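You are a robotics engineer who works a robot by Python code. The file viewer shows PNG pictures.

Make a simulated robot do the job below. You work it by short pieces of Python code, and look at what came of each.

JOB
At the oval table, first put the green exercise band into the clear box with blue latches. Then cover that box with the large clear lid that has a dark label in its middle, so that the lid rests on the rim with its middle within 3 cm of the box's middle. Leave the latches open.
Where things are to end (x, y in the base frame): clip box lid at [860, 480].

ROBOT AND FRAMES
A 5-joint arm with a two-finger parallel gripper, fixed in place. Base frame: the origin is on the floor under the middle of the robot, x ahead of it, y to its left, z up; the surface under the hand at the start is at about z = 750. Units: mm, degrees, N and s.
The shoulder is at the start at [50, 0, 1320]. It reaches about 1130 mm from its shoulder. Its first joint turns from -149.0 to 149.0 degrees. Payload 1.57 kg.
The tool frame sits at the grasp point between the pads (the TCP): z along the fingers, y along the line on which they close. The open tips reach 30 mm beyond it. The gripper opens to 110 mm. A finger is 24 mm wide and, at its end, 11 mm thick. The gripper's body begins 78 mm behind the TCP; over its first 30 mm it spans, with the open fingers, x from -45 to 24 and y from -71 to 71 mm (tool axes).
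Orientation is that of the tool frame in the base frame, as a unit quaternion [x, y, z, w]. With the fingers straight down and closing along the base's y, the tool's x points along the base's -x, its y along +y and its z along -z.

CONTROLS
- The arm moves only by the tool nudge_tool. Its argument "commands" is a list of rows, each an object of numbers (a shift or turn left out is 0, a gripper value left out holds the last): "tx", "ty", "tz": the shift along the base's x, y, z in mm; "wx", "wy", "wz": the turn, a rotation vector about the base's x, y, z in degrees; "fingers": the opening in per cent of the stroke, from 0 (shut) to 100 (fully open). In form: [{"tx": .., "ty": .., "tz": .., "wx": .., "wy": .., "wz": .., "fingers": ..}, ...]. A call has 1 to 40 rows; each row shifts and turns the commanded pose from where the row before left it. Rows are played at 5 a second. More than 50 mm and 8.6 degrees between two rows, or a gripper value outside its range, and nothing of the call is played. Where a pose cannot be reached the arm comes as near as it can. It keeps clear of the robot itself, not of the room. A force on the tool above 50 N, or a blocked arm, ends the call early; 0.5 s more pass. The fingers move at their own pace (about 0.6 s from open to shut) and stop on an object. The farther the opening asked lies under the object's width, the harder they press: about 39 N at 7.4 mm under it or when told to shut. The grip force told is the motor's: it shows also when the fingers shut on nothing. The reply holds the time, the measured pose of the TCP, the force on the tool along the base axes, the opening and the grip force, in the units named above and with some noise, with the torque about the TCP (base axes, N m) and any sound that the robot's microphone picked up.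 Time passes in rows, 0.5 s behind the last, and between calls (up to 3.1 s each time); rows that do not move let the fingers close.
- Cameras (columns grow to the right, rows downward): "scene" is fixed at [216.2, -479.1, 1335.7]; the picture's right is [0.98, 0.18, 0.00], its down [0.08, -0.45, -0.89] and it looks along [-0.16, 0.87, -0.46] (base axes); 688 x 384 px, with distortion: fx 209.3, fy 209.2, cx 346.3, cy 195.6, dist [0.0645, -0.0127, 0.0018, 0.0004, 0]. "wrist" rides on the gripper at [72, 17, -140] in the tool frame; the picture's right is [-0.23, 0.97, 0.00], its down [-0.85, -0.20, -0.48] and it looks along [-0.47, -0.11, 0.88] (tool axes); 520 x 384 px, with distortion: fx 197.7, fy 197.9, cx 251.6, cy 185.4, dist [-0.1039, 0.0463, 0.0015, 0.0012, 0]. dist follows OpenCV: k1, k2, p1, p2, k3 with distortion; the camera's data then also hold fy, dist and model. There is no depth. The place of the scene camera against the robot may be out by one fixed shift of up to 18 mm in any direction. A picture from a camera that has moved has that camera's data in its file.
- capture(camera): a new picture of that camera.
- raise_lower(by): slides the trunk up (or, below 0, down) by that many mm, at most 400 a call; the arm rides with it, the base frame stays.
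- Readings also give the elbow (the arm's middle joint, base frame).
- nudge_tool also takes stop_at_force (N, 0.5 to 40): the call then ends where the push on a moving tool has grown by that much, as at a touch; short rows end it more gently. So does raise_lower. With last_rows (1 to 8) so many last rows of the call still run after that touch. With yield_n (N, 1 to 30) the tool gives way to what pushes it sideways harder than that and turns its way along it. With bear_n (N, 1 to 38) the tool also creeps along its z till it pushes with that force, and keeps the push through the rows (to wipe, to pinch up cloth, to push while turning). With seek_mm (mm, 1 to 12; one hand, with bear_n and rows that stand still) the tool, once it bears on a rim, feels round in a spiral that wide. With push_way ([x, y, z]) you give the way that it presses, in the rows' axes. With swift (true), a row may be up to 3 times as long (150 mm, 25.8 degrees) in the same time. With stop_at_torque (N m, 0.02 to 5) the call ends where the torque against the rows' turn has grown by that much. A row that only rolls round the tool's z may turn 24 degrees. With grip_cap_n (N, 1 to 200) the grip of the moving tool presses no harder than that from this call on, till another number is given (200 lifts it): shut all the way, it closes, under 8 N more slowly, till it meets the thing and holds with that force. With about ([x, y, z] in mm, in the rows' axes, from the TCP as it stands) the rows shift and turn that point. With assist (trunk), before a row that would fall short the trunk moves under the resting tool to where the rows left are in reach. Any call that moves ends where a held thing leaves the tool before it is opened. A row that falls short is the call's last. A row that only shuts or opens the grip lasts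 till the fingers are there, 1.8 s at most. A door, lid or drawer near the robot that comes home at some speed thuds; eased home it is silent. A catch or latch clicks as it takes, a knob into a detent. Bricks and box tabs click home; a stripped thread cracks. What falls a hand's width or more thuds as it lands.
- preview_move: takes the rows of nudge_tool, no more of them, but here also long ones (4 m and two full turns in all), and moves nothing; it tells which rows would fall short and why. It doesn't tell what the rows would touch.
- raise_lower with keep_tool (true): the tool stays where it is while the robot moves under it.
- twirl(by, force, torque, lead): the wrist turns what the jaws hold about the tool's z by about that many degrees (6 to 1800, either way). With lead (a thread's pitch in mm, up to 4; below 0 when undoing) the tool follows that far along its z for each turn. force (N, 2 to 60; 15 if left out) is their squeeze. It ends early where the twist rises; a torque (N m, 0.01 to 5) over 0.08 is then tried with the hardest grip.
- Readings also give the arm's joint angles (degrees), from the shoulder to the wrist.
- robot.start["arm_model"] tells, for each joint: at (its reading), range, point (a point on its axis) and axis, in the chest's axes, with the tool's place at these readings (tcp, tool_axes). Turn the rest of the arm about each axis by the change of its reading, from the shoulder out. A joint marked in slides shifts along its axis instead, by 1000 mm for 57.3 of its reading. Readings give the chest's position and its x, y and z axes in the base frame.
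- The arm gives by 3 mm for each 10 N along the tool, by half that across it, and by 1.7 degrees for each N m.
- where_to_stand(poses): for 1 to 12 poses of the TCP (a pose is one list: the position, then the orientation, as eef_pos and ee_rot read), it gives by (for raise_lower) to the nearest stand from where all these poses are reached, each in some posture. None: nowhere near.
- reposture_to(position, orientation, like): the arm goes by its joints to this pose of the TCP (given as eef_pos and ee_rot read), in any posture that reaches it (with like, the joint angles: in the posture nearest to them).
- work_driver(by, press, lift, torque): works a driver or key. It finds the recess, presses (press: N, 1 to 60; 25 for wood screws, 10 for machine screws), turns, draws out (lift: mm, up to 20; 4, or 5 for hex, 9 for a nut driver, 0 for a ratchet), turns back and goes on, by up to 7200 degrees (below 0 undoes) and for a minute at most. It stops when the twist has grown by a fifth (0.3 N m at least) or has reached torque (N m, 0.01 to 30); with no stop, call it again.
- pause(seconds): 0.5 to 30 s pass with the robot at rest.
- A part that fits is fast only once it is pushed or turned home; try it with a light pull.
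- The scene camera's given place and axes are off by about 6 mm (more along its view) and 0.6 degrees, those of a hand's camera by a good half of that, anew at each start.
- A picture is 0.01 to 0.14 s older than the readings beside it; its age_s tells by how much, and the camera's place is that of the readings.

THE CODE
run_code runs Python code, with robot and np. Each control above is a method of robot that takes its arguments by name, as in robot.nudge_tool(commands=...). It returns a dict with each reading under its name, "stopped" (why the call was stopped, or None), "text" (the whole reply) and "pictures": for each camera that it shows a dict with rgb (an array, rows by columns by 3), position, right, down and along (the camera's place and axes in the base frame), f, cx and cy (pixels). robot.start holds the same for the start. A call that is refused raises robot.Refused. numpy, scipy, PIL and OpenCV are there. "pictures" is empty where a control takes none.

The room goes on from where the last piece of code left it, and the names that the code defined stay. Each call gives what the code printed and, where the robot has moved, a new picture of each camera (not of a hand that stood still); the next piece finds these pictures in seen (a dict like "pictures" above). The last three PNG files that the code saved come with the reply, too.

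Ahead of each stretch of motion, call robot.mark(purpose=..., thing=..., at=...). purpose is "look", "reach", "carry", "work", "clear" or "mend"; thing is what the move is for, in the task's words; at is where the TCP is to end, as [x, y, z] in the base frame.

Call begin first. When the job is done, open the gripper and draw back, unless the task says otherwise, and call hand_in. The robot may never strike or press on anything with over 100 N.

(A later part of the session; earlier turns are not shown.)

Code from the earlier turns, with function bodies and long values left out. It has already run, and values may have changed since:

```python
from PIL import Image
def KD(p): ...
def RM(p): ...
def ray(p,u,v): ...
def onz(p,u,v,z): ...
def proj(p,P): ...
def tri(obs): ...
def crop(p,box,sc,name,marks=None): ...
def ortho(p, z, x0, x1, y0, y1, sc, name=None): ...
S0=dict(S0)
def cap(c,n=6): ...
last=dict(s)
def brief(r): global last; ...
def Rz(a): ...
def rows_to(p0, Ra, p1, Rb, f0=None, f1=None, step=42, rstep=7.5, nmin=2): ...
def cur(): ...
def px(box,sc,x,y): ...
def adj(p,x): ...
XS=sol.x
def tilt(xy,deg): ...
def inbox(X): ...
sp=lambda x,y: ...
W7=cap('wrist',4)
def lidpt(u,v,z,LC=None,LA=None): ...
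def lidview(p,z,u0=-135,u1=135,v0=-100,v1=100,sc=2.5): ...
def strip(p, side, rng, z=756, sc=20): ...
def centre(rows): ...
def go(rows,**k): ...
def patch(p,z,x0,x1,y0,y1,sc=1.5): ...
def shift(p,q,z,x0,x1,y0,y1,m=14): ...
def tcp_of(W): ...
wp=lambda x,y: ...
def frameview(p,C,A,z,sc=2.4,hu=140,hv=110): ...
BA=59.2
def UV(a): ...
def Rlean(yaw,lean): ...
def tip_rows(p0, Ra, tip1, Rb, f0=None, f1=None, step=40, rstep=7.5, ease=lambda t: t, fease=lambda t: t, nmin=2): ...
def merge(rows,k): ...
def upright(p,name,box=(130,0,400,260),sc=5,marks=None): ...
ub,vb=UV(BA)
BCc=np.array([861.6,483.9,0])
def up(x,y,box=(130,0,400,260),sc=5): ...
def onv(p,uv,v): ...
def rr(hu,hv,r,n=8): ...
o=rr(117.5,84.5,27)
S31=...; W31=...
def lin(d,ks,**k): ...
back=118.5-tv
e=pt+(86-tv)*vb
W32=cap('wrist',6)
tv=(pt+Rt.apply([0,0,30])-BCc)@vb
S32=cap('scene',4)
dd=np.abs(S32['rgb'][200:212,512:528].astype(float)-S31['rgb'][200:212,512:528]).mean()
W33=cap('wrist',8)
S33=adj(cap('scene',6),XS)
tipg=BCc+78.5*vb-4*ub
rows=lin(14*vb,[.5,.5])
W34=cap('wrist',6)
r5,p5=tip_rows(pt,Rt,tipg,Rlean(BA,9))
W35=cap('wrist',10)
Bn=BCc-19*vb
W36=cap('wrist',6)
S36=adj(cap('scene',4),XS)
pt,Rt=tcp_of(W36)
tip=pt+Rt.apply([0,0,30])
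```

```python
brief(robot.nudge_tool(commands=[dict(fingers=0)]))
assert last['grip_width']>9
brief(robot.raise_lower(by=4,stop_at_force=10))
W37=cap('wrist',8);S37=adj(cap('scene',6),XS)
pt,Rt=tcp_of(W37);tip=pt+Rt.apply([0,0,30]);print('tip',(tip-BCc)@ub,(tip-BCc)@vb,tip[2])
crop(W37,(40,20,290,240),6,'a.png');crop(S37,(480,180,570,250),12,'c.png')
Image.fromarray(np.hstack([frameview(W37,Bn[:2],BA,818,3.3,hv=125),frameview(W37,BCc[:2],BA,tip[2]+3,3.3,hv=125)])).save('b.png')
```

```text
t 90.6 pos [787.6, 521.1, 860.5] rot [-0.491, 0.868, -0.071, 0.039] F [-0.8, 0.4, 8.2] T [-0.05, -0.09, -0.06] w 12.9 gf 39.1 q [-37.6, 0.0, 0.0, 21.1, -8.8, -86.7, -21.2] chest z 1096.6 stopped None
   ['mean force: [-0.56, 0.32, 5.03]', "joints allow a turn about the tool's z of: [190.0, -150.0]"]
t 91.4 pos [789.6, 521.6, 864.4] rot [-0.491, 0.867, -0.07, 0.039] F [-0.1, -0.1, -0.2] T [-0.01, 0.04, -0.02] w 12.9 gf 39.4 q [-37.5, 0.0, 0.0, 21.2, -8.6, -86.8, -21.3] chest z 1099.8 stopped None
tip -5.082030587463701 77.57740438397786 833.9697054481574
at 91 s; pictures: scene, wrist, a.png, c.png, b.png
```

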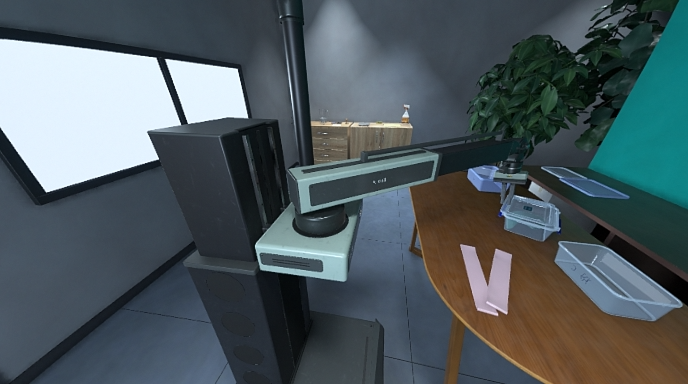

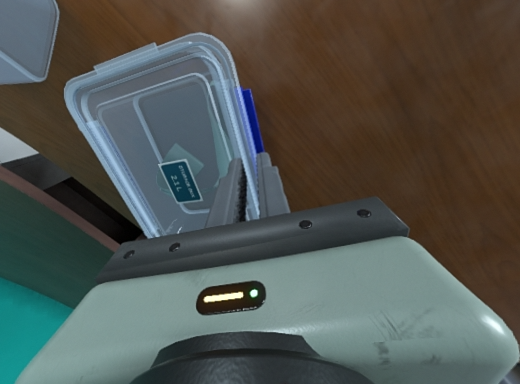

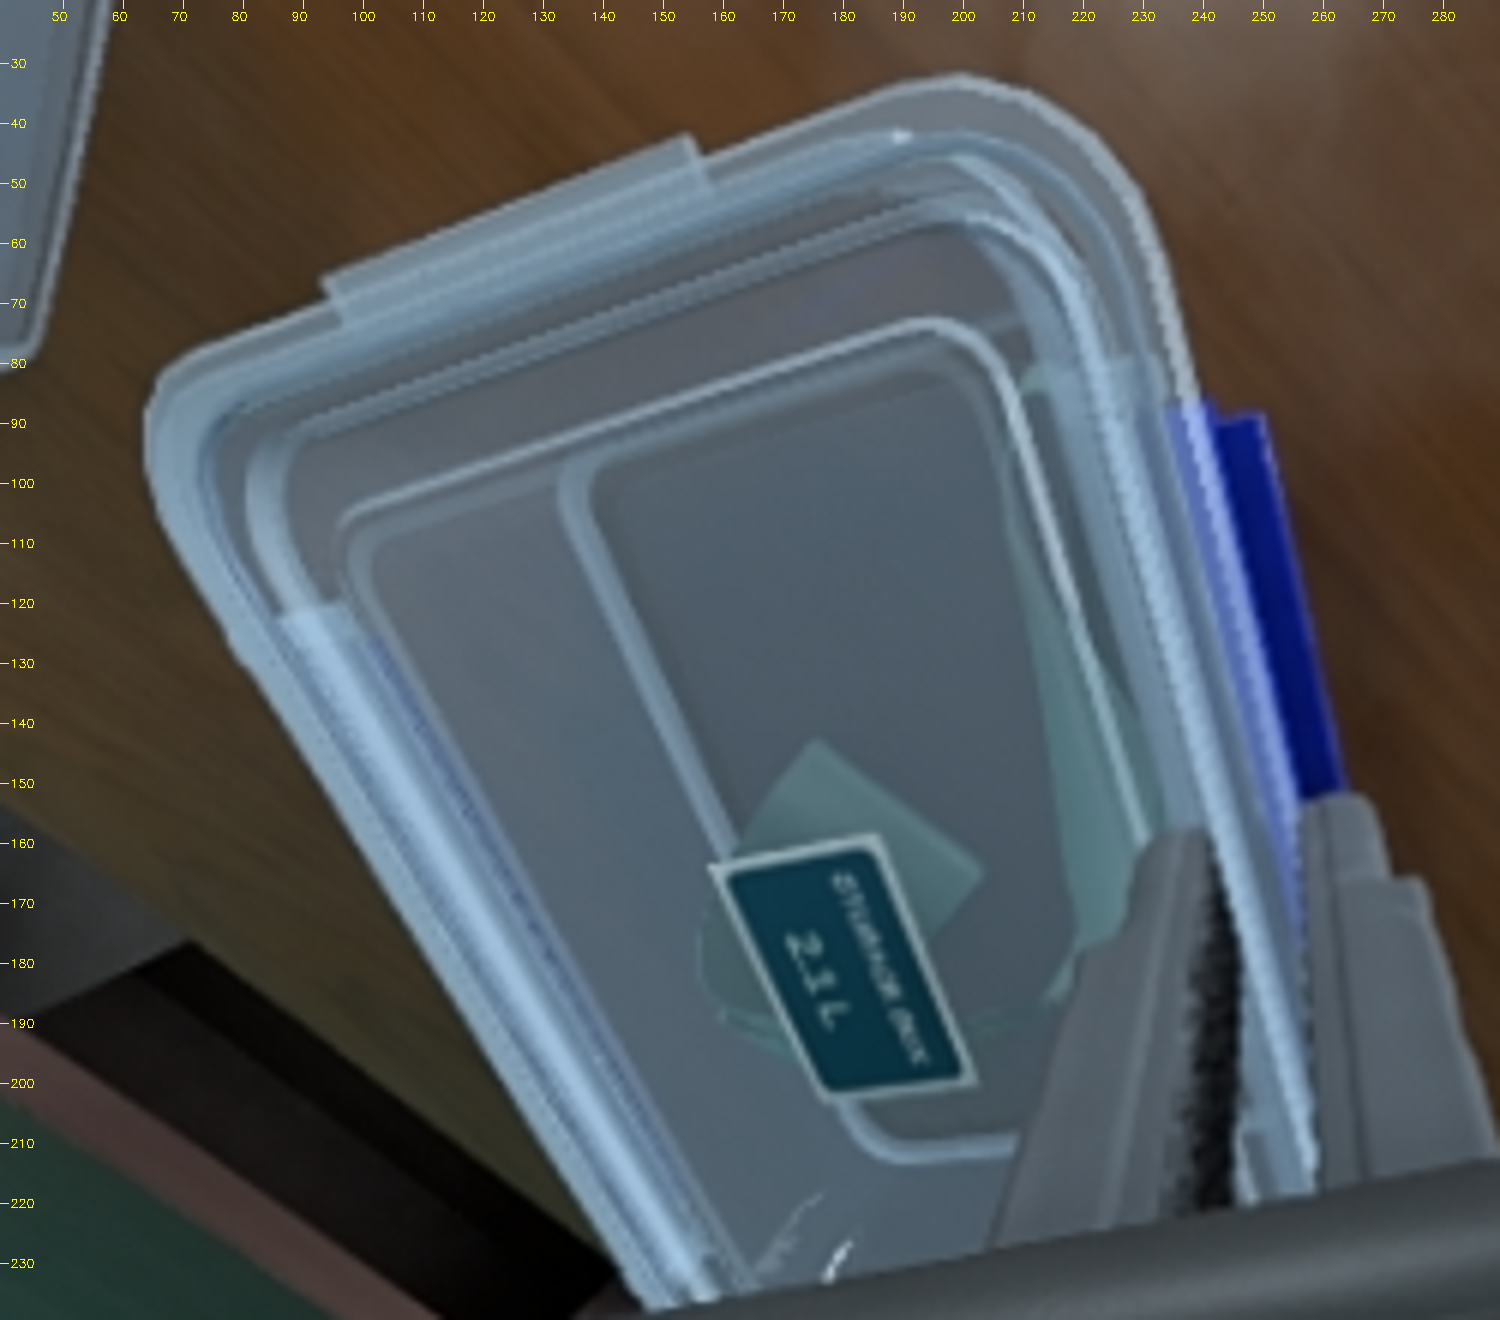

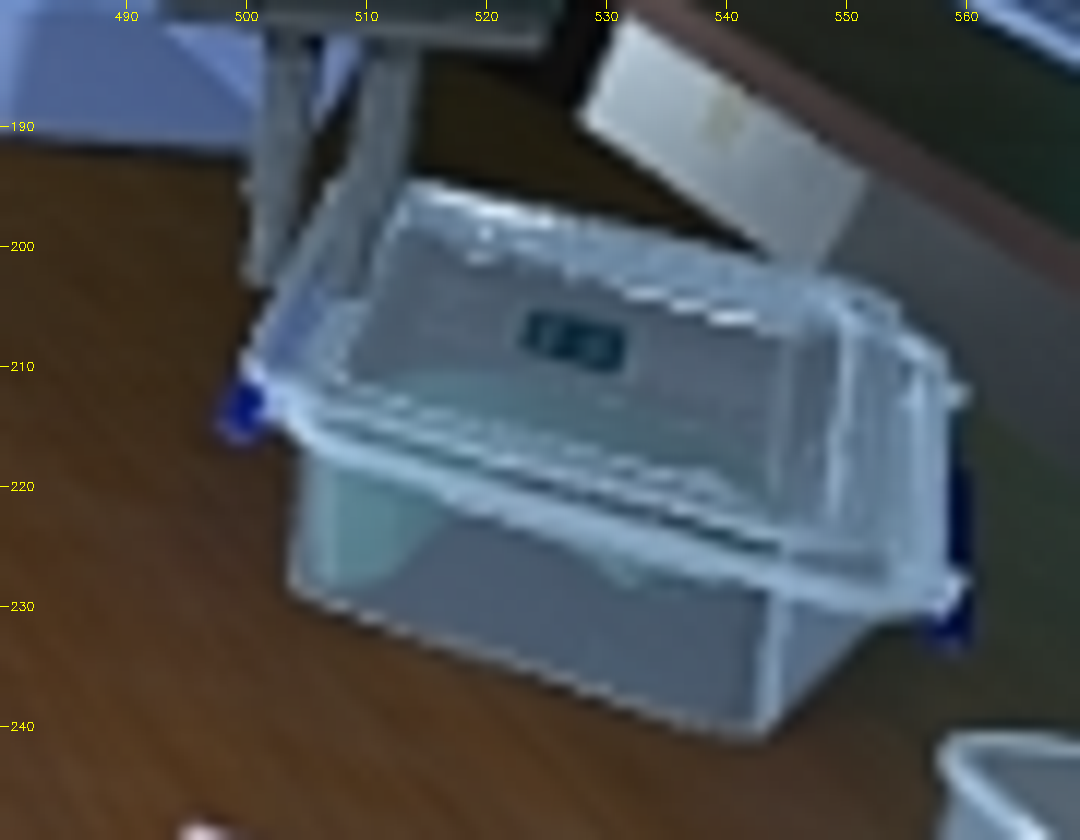

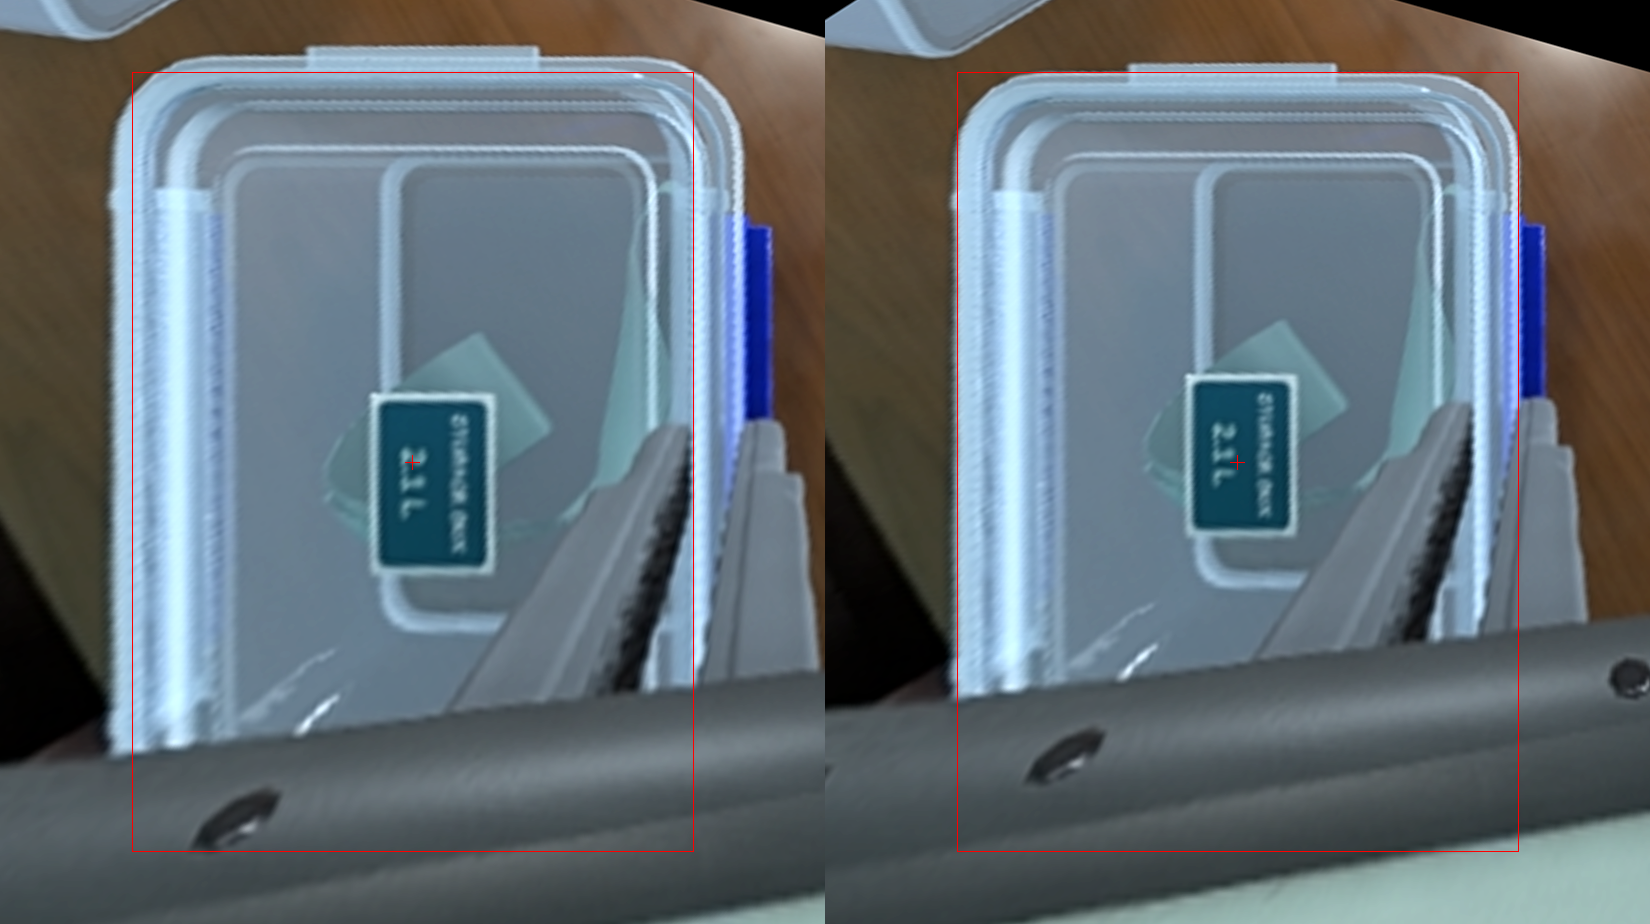

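```python
d=-16.5*vb-0.7*ub;e=pt+d
robot.mark(purpose='carry',thing='large clear lid with a dark label',at=[float(e[0]),float(e[1]),854])
go(lin(d,[.15,.25,.25,.2,.15]))
W38=cap('wrist',6);pt,Rt=tcp_of(W38);tip=pt+Rt.apply([0,0,30]);print('tip',(tip-BCc)@ub,(tip-BCc)@vb,tip[2])
brief(robot.raise_lower(by=-12,stop_at_force=2.5))
W39=cap('wrist',8);S39=adj(cap('scene',6),XS)
pt,Rt=tcp_of(W39);tip=pt+Rt.apply([0,0,30]);print('tip',(tip-BCc)@ub,(tip-BCc)@vb,tip[2])
crop(W39,(40,20,290,240),6,'a.png');crop(S39,(480,180,570,250),12,'c.png')
```

```text
window -2.0 2.5
t 92.8 pos [803.0, 513.4, 863.6] rot [-0.491, 0.867, -0.07, 0.039] F [-0.3, -0.4, -0.2] T [0.05, 0.0, -0.01] w 12.9 gf 39.1 q [-36.5, 0.0, 0.0, 21.5, -8.5, -86.6, -22.3] chest z 1099.6 stopped None
   ["joints allow a turn about the tool's z of: [190.0, -150.0]"]
tip -5.094068288413706 60.039325757157556 832.7306490787838
t 94.1 pos [803.8, 512.5, 858.2] rot [-0.491, 0.867, -0.069, 0.039] F [-0.3, 0.3, 2.3] T [0.09, 0.05, -0.02] w 12.9 gf 39.3 q [-36.5, 0.0, 0.0, 21.5, -8.5, -86.6, -22.3] chest z 1093.7 stopped the force on the tool changed by as much as was asked; the commanded pose is now the measured one
   ['stopped: the force on the tool changed by as much as was asked; the commanded pose is now the measured one']
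tip -4.231671253643193 61.49035023309392 828.4011022773752
at 94 s; pictures: scene, wrist, a.png, c.png
```

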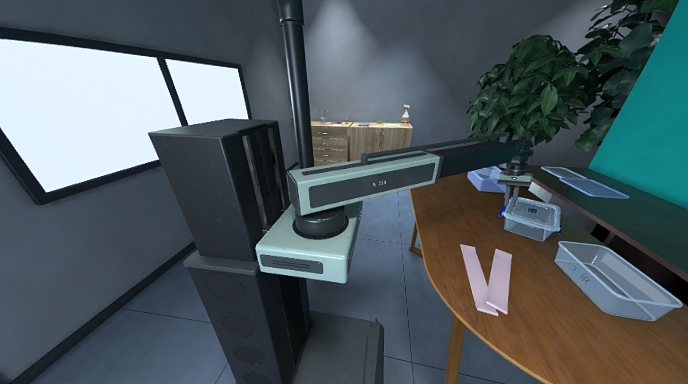

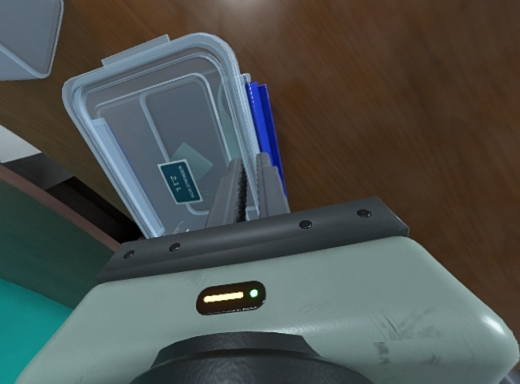

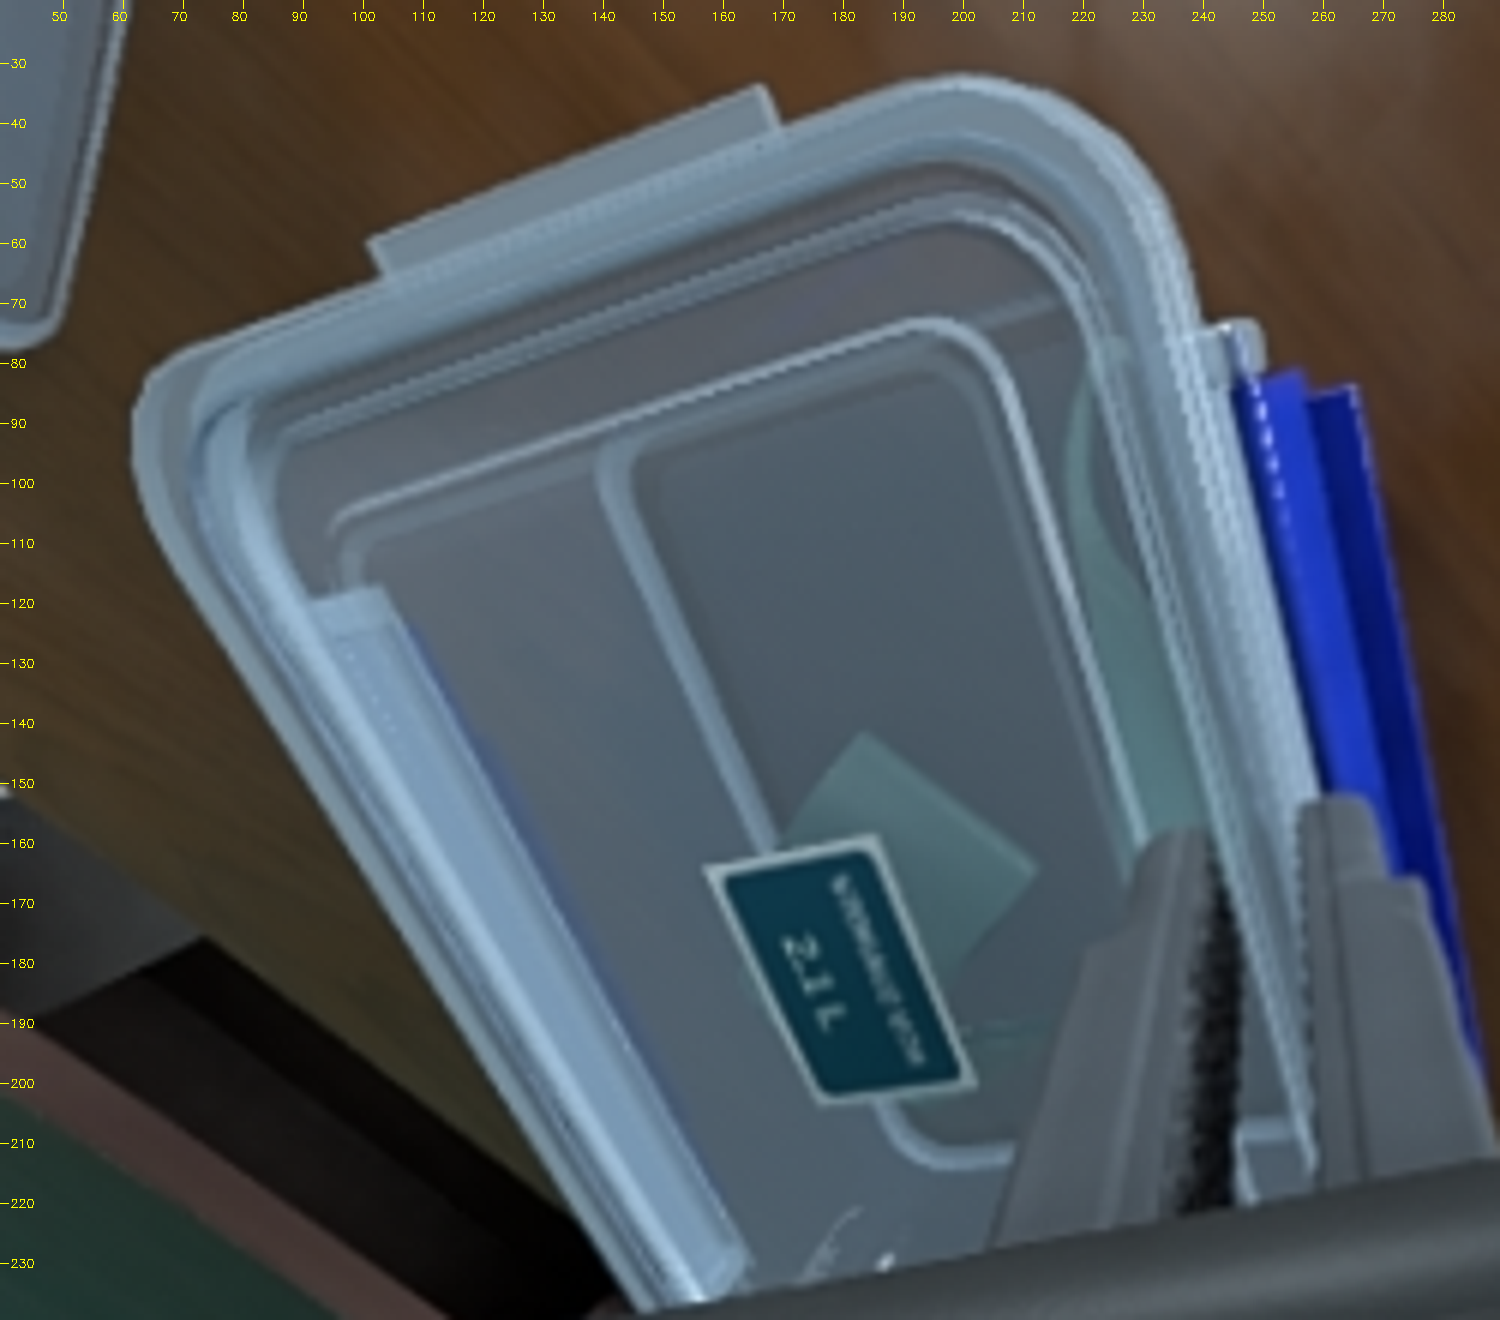

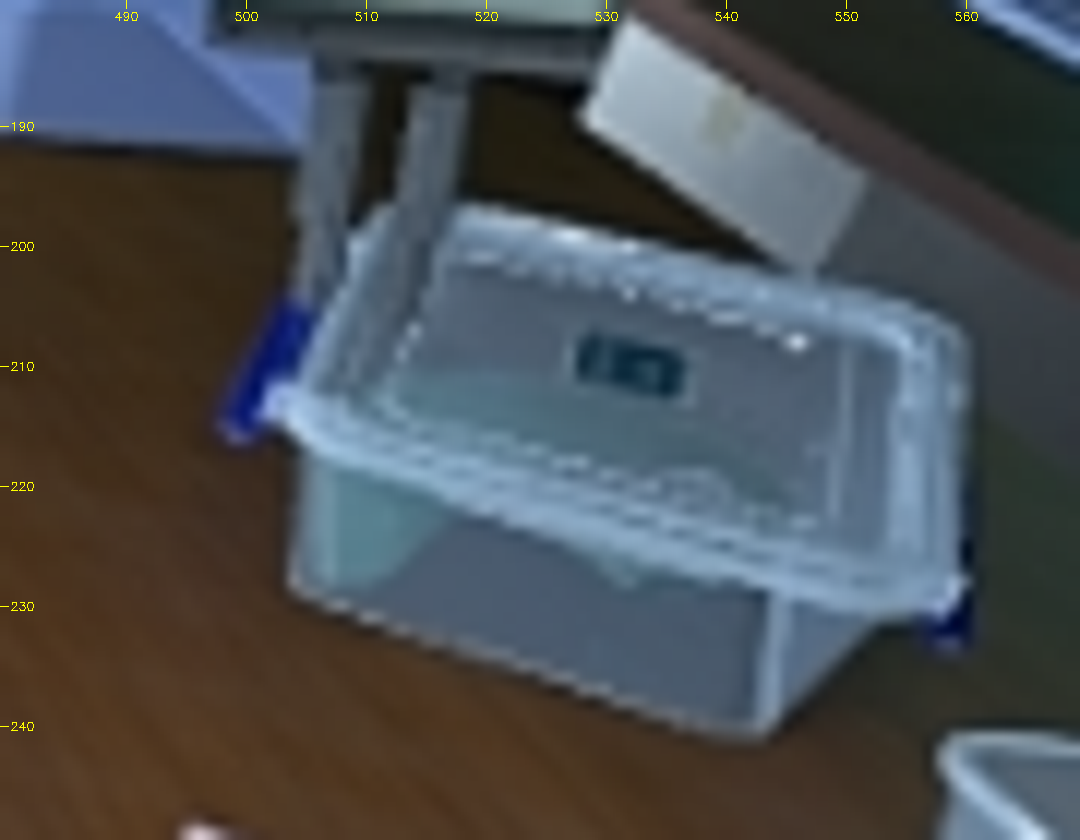

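```python
robot.mark(purpose='work',thing='large clear lid with a dark label',at=[804,513,854])
brief(robot.nudge_tool(commands=[dict(fingers=19)]))
W40=cap('wrist',6);S40=adj(cap('scene',6),XS)
brief(robot.raise_lower(by=-7,stop_at_force=2.0))
W41=cap('wrist',8);S41=adj(cap('scene',6),XS)
pt,Rt=tcp_of(W41);tip=pt+Rt.apply([0,0,30]);print('tip',(tip-BCc)@ub,(tip-BCc)@vb,tip[2])
crop(W40,(40,20,290,240),5,'a.png');crop(W41,(40,20,290,240),5,'b.png');crop(S41,(480,180,570,250),12,'c.png')
```

```text
t 94.8 pos [803.9, 512.5, 858.0] rot [-0.491, 0.867, -0.069, 0.038] F [-0.4, -0.4, 0.6] T [-0.02, -0.01, -0.03] w 20.7 gf 0.2 q [-36.5, 0.0, 0.0, 21.5, -8.4, -86.6, -22.3] chest z 1093.7 stopped None
   ['mean force: [0.25, -0.04, 0.79]', "joints allow a turn about the tool's z of: [190.0, -150.0]"]
t 95.8 pos [803.2, 513.9, 857.0] rot [-0.491, 0.867, -0.071, 0.04] F [-0.2, 0.1, 1.6] T [-0.02, -0.03, 0.0] w 20.7 gf 0.1 q [-36.5, 0.0, 0.0, 21.5, -8.5, -86.5, -22.3] chest z 1091.7 stopped the force on the tool changed by as much as was asked; the commanded pose is now the measured one
   ['stopped: the force on the tool changed by as much as was asked; the commanded pose is now the measured one']
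tip -2.577952815988627 60.125455127820544 826.3148960434272
at 96 s; pictures: scene, wrist, a.png, b.png, c.png
```

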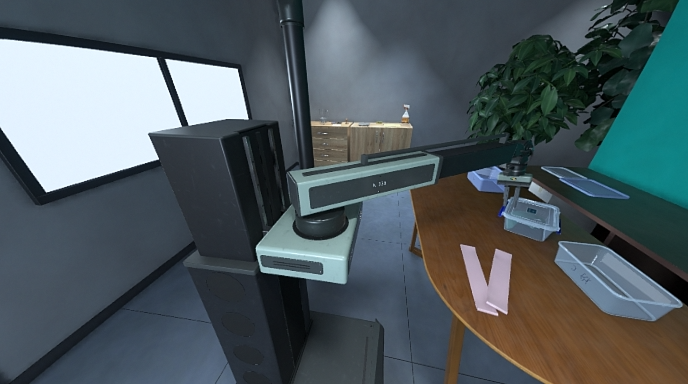

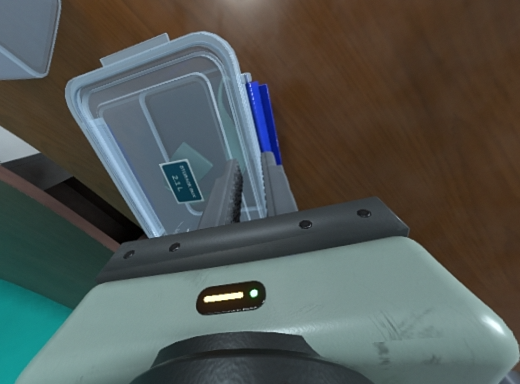

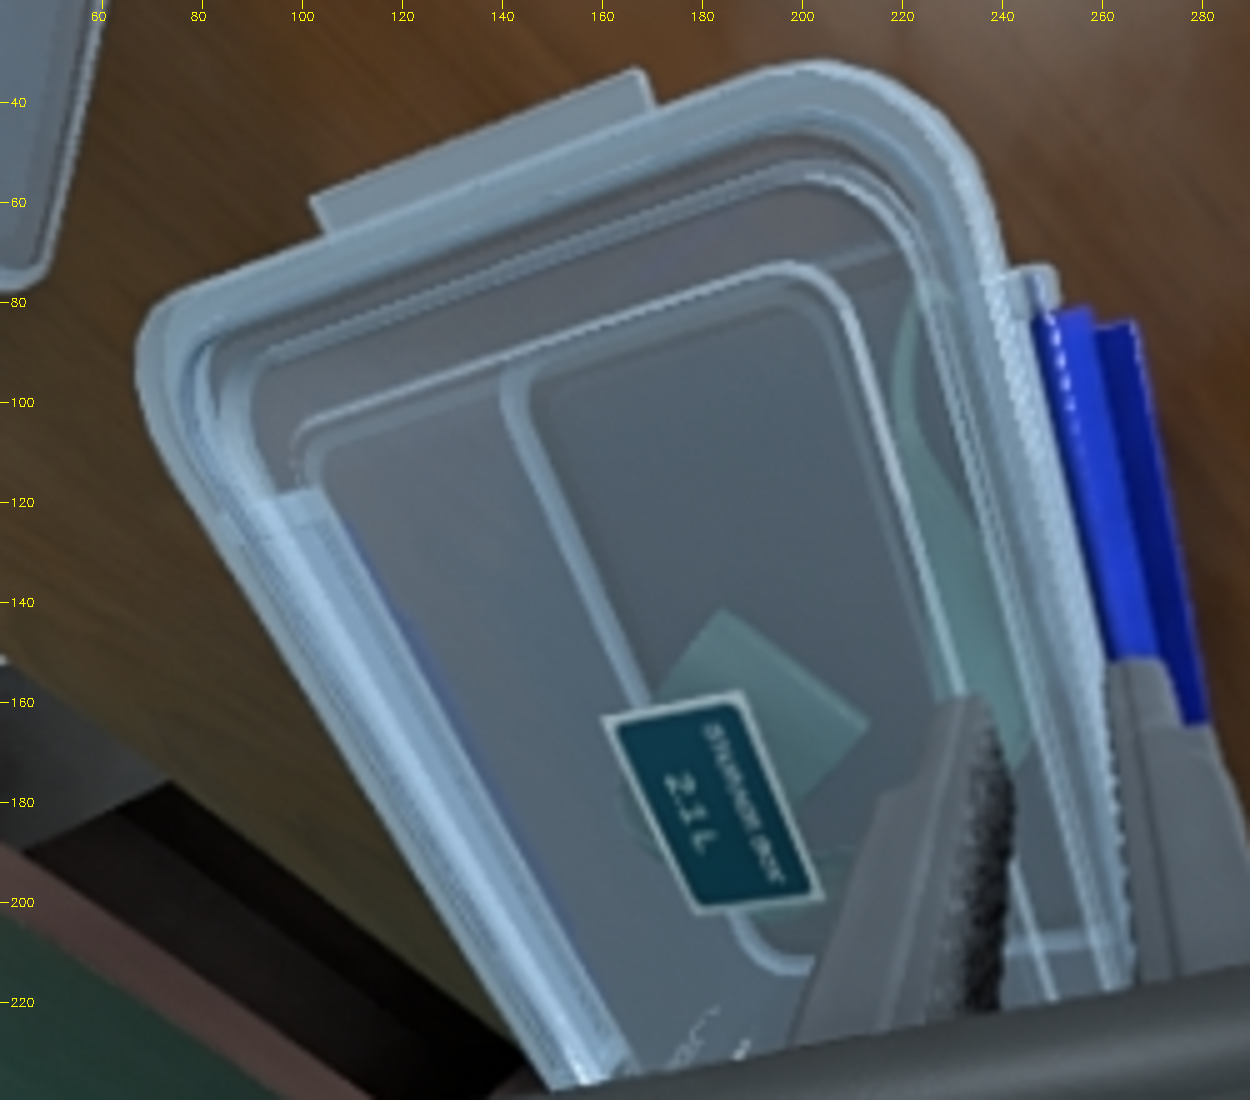

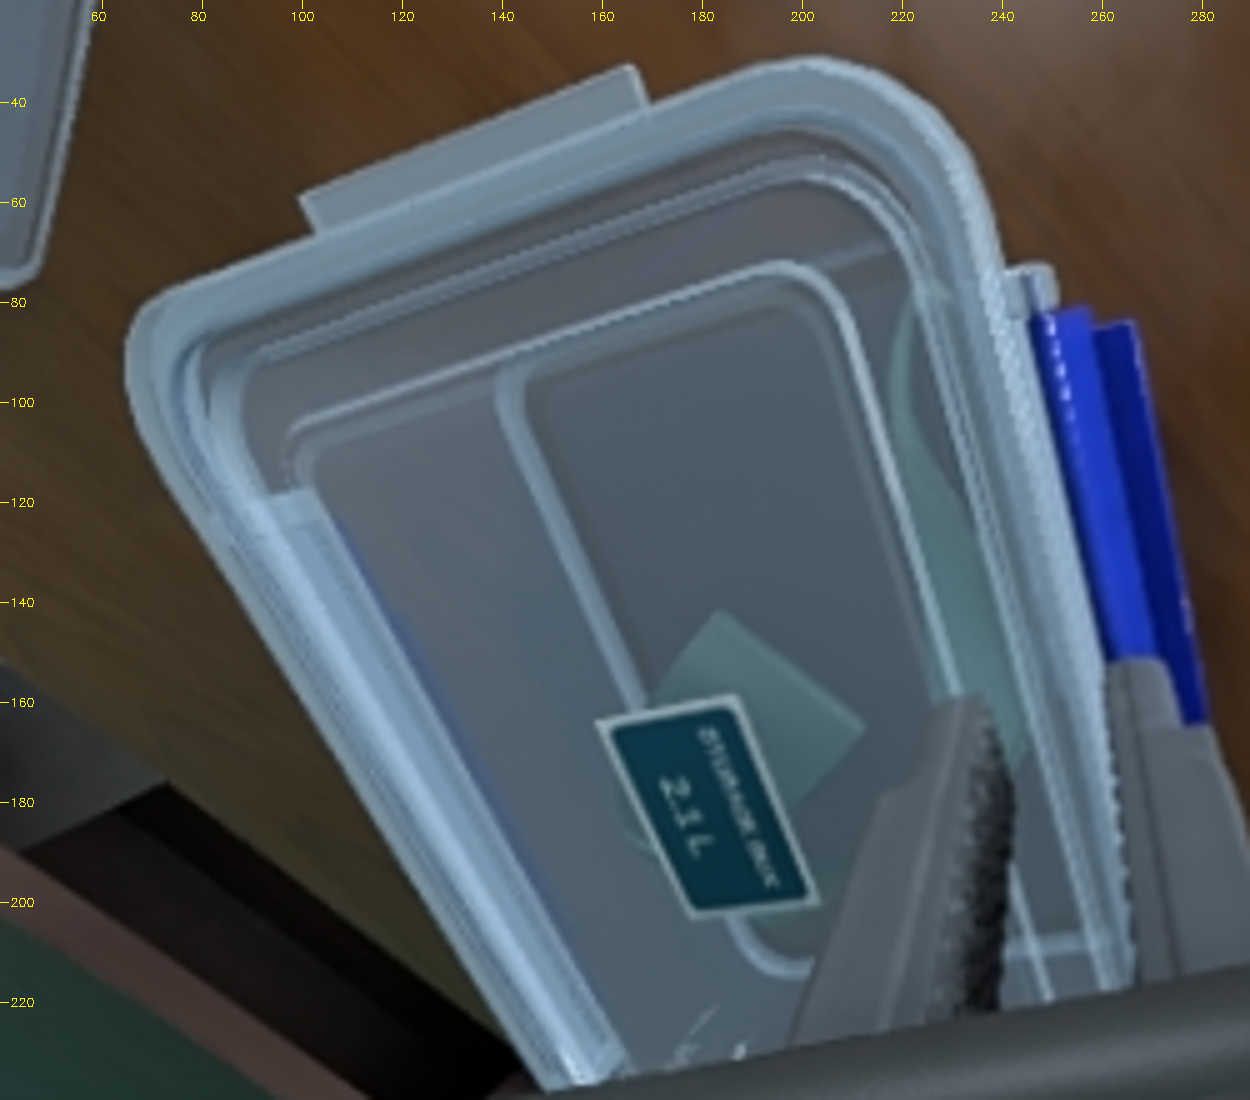

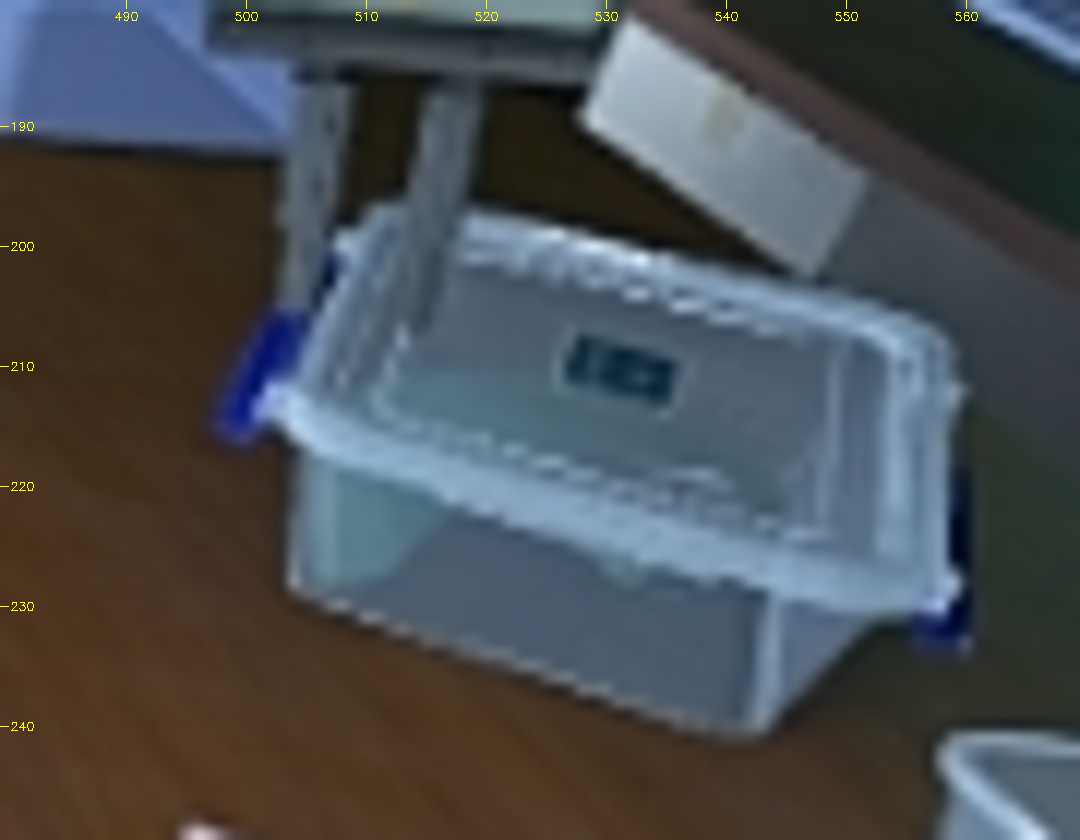

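```python
robot.mark(purpose='clear',thing='large clear lid with a dark label',at=[720,490,950])
brief(robot.raise_lower(by=90))
W42=cap('wrist',8);pt,Rt=tcp_of(W42)
r6,p6=tip_rows(pt,Rt,[720,490,0],Rt,19,100)
go(r6)
W43=cap('wrist',8);S43=adj(cap('scene',8),XS)
Bn=BCc-17*vb
Image.fromarray(np.hstack([frameview(W42,Bn[:2],BA,829,3.3,hv=125),frameview(W43,Bn[:2],BA,829,3.3,hv=125)])).save('a.png')
a=np.vstack([np.array(Image.fromarray(p['rgb']).crop((400,150,688,330)).resize((1152,720),Image.BICUBIC)) for p in [S0,S43]]);Image.fromarray(a).save('b.png')
crop(S43,(480,180,570,250),12,'c.png',proj(S43,lidpt(o[:,0],o[:,1],829,Bn[:2],BA)))
```

```text
t 97.4 pos [801.5, 513.5, 947.5] rot [-0.491, 0.868, -0.069, 0.04] F [-0.1, 0.1, 0.0] T [0.01, 0.01, -0.04] w 20.7 gf 0.0 q [-36.5, 0.0, 0.0, 21.5, -8.4, -86.6, -22.3] chest z 1182.3 stopped None
window -2.5 1.5
t 99.0 pos [718.3, 491.7, 946.2] rot [-0.492, 0.867, -0.068, 0.04] F [-0.4, 0.2, 0.1] T [0.0, 0.02, 0.02] w 109.9 gf 0.1 q [-38.8, 0.0, 0.0, 16.9, -8.4, -86.7, -20.1] chest z 1181.3 stopped None
   ["joints allow a turn about the tool's z of: [190.0, -150.0]"]
at 99 s; pictures: scene, wrist, a.png, b.png, c.png
```

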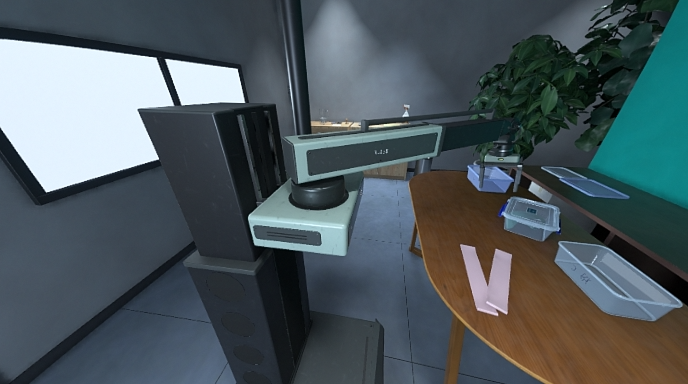

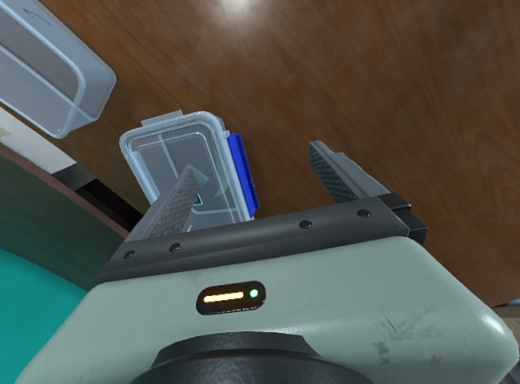

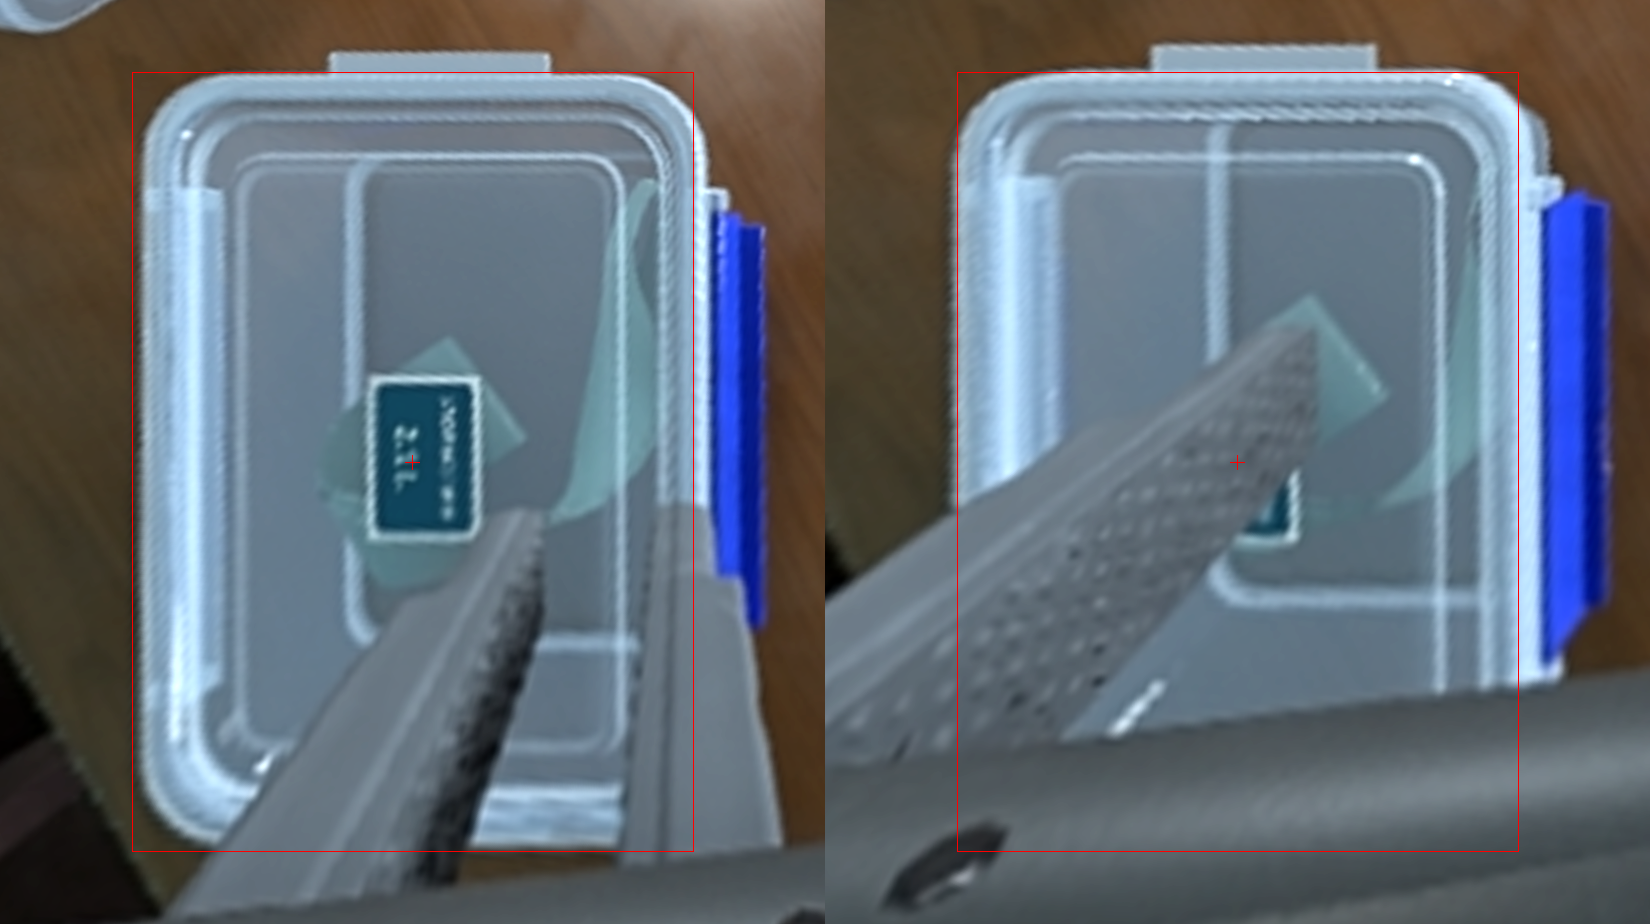

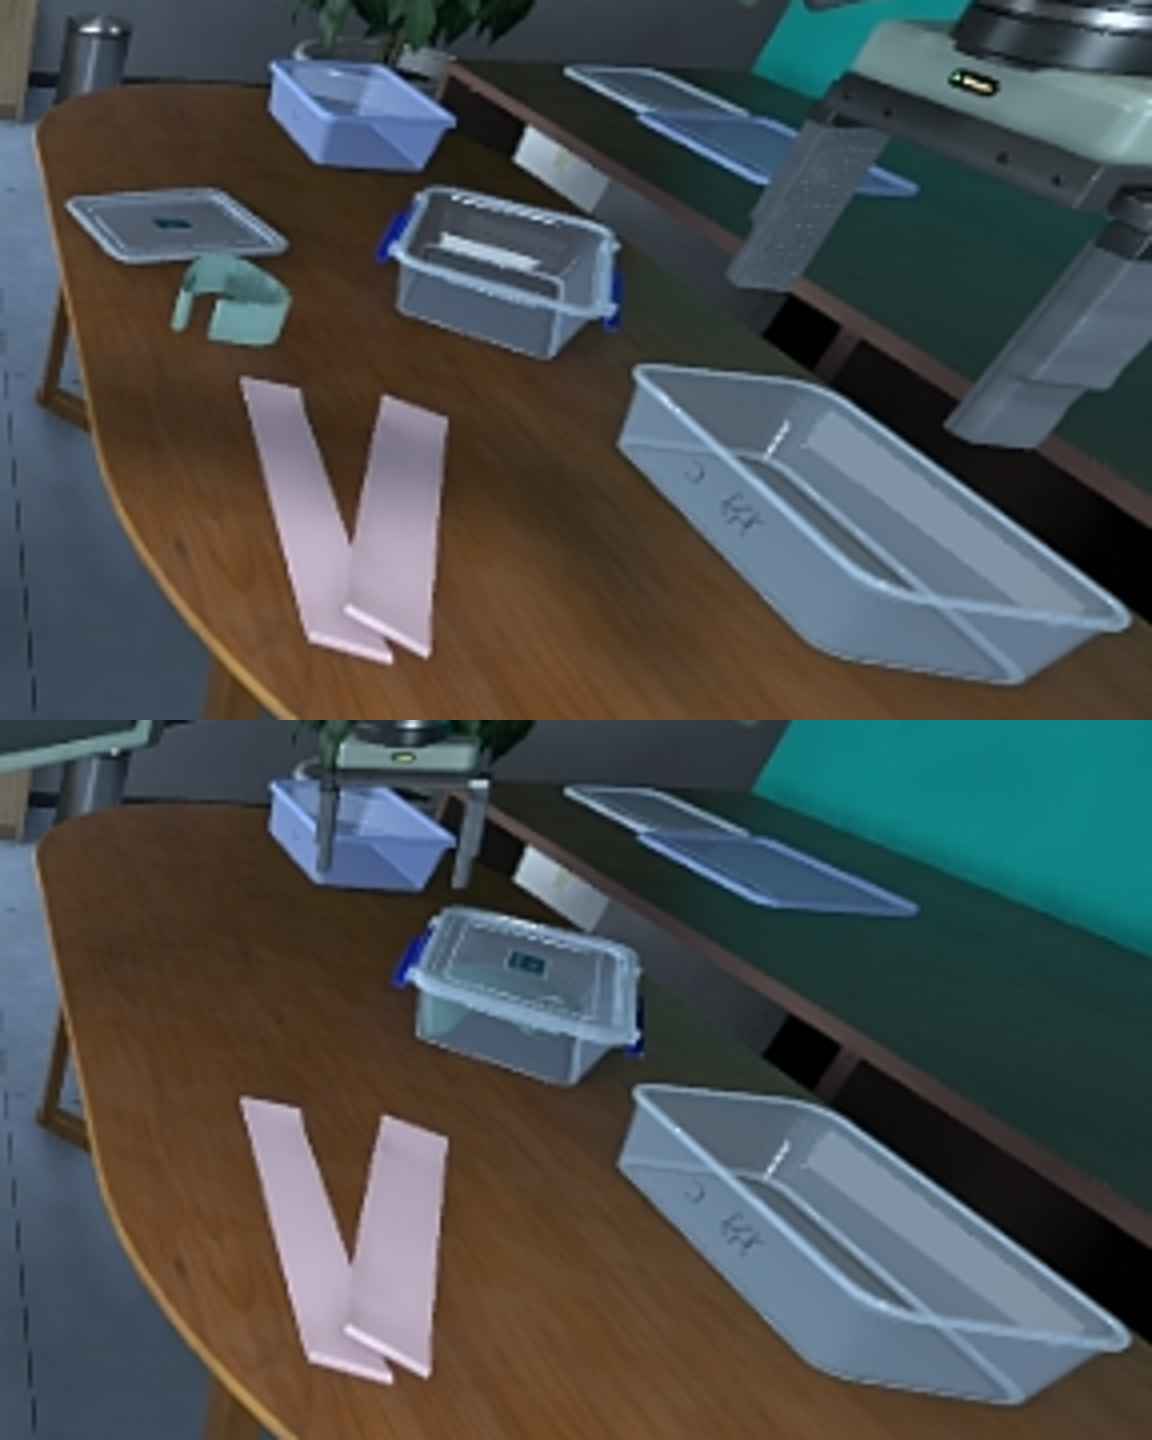

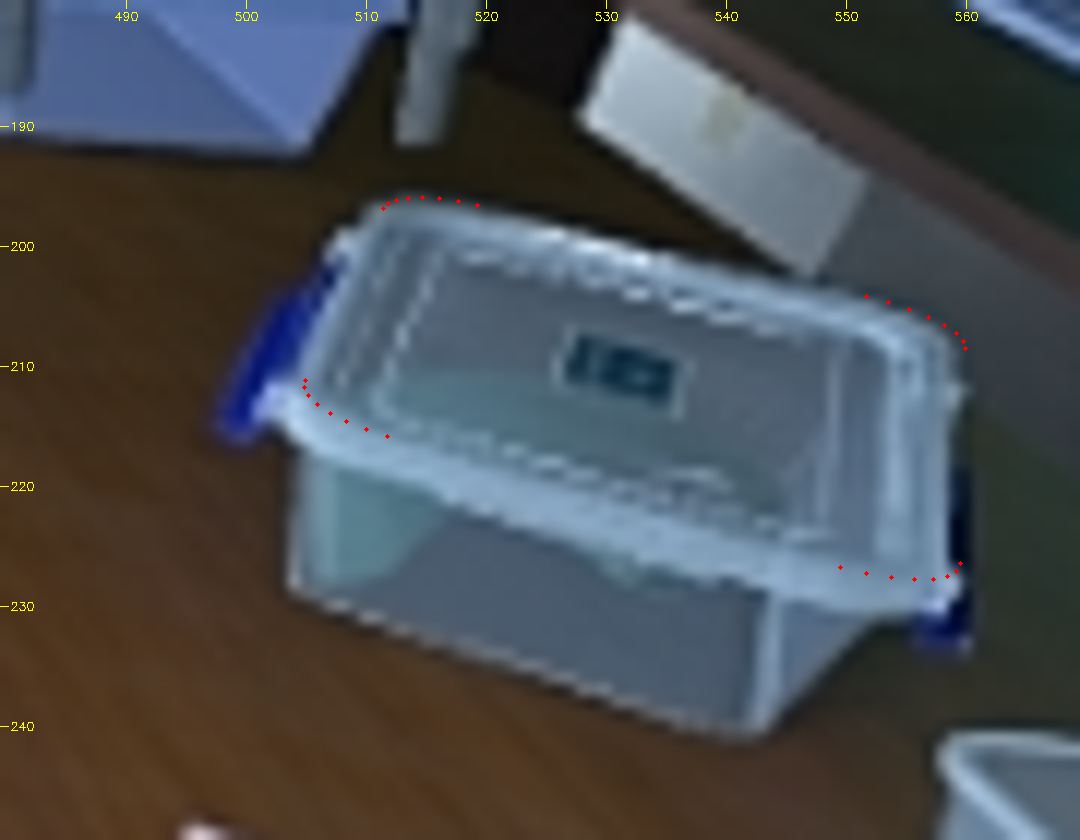

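Request:
hand_in()

```text
Handed in.
```

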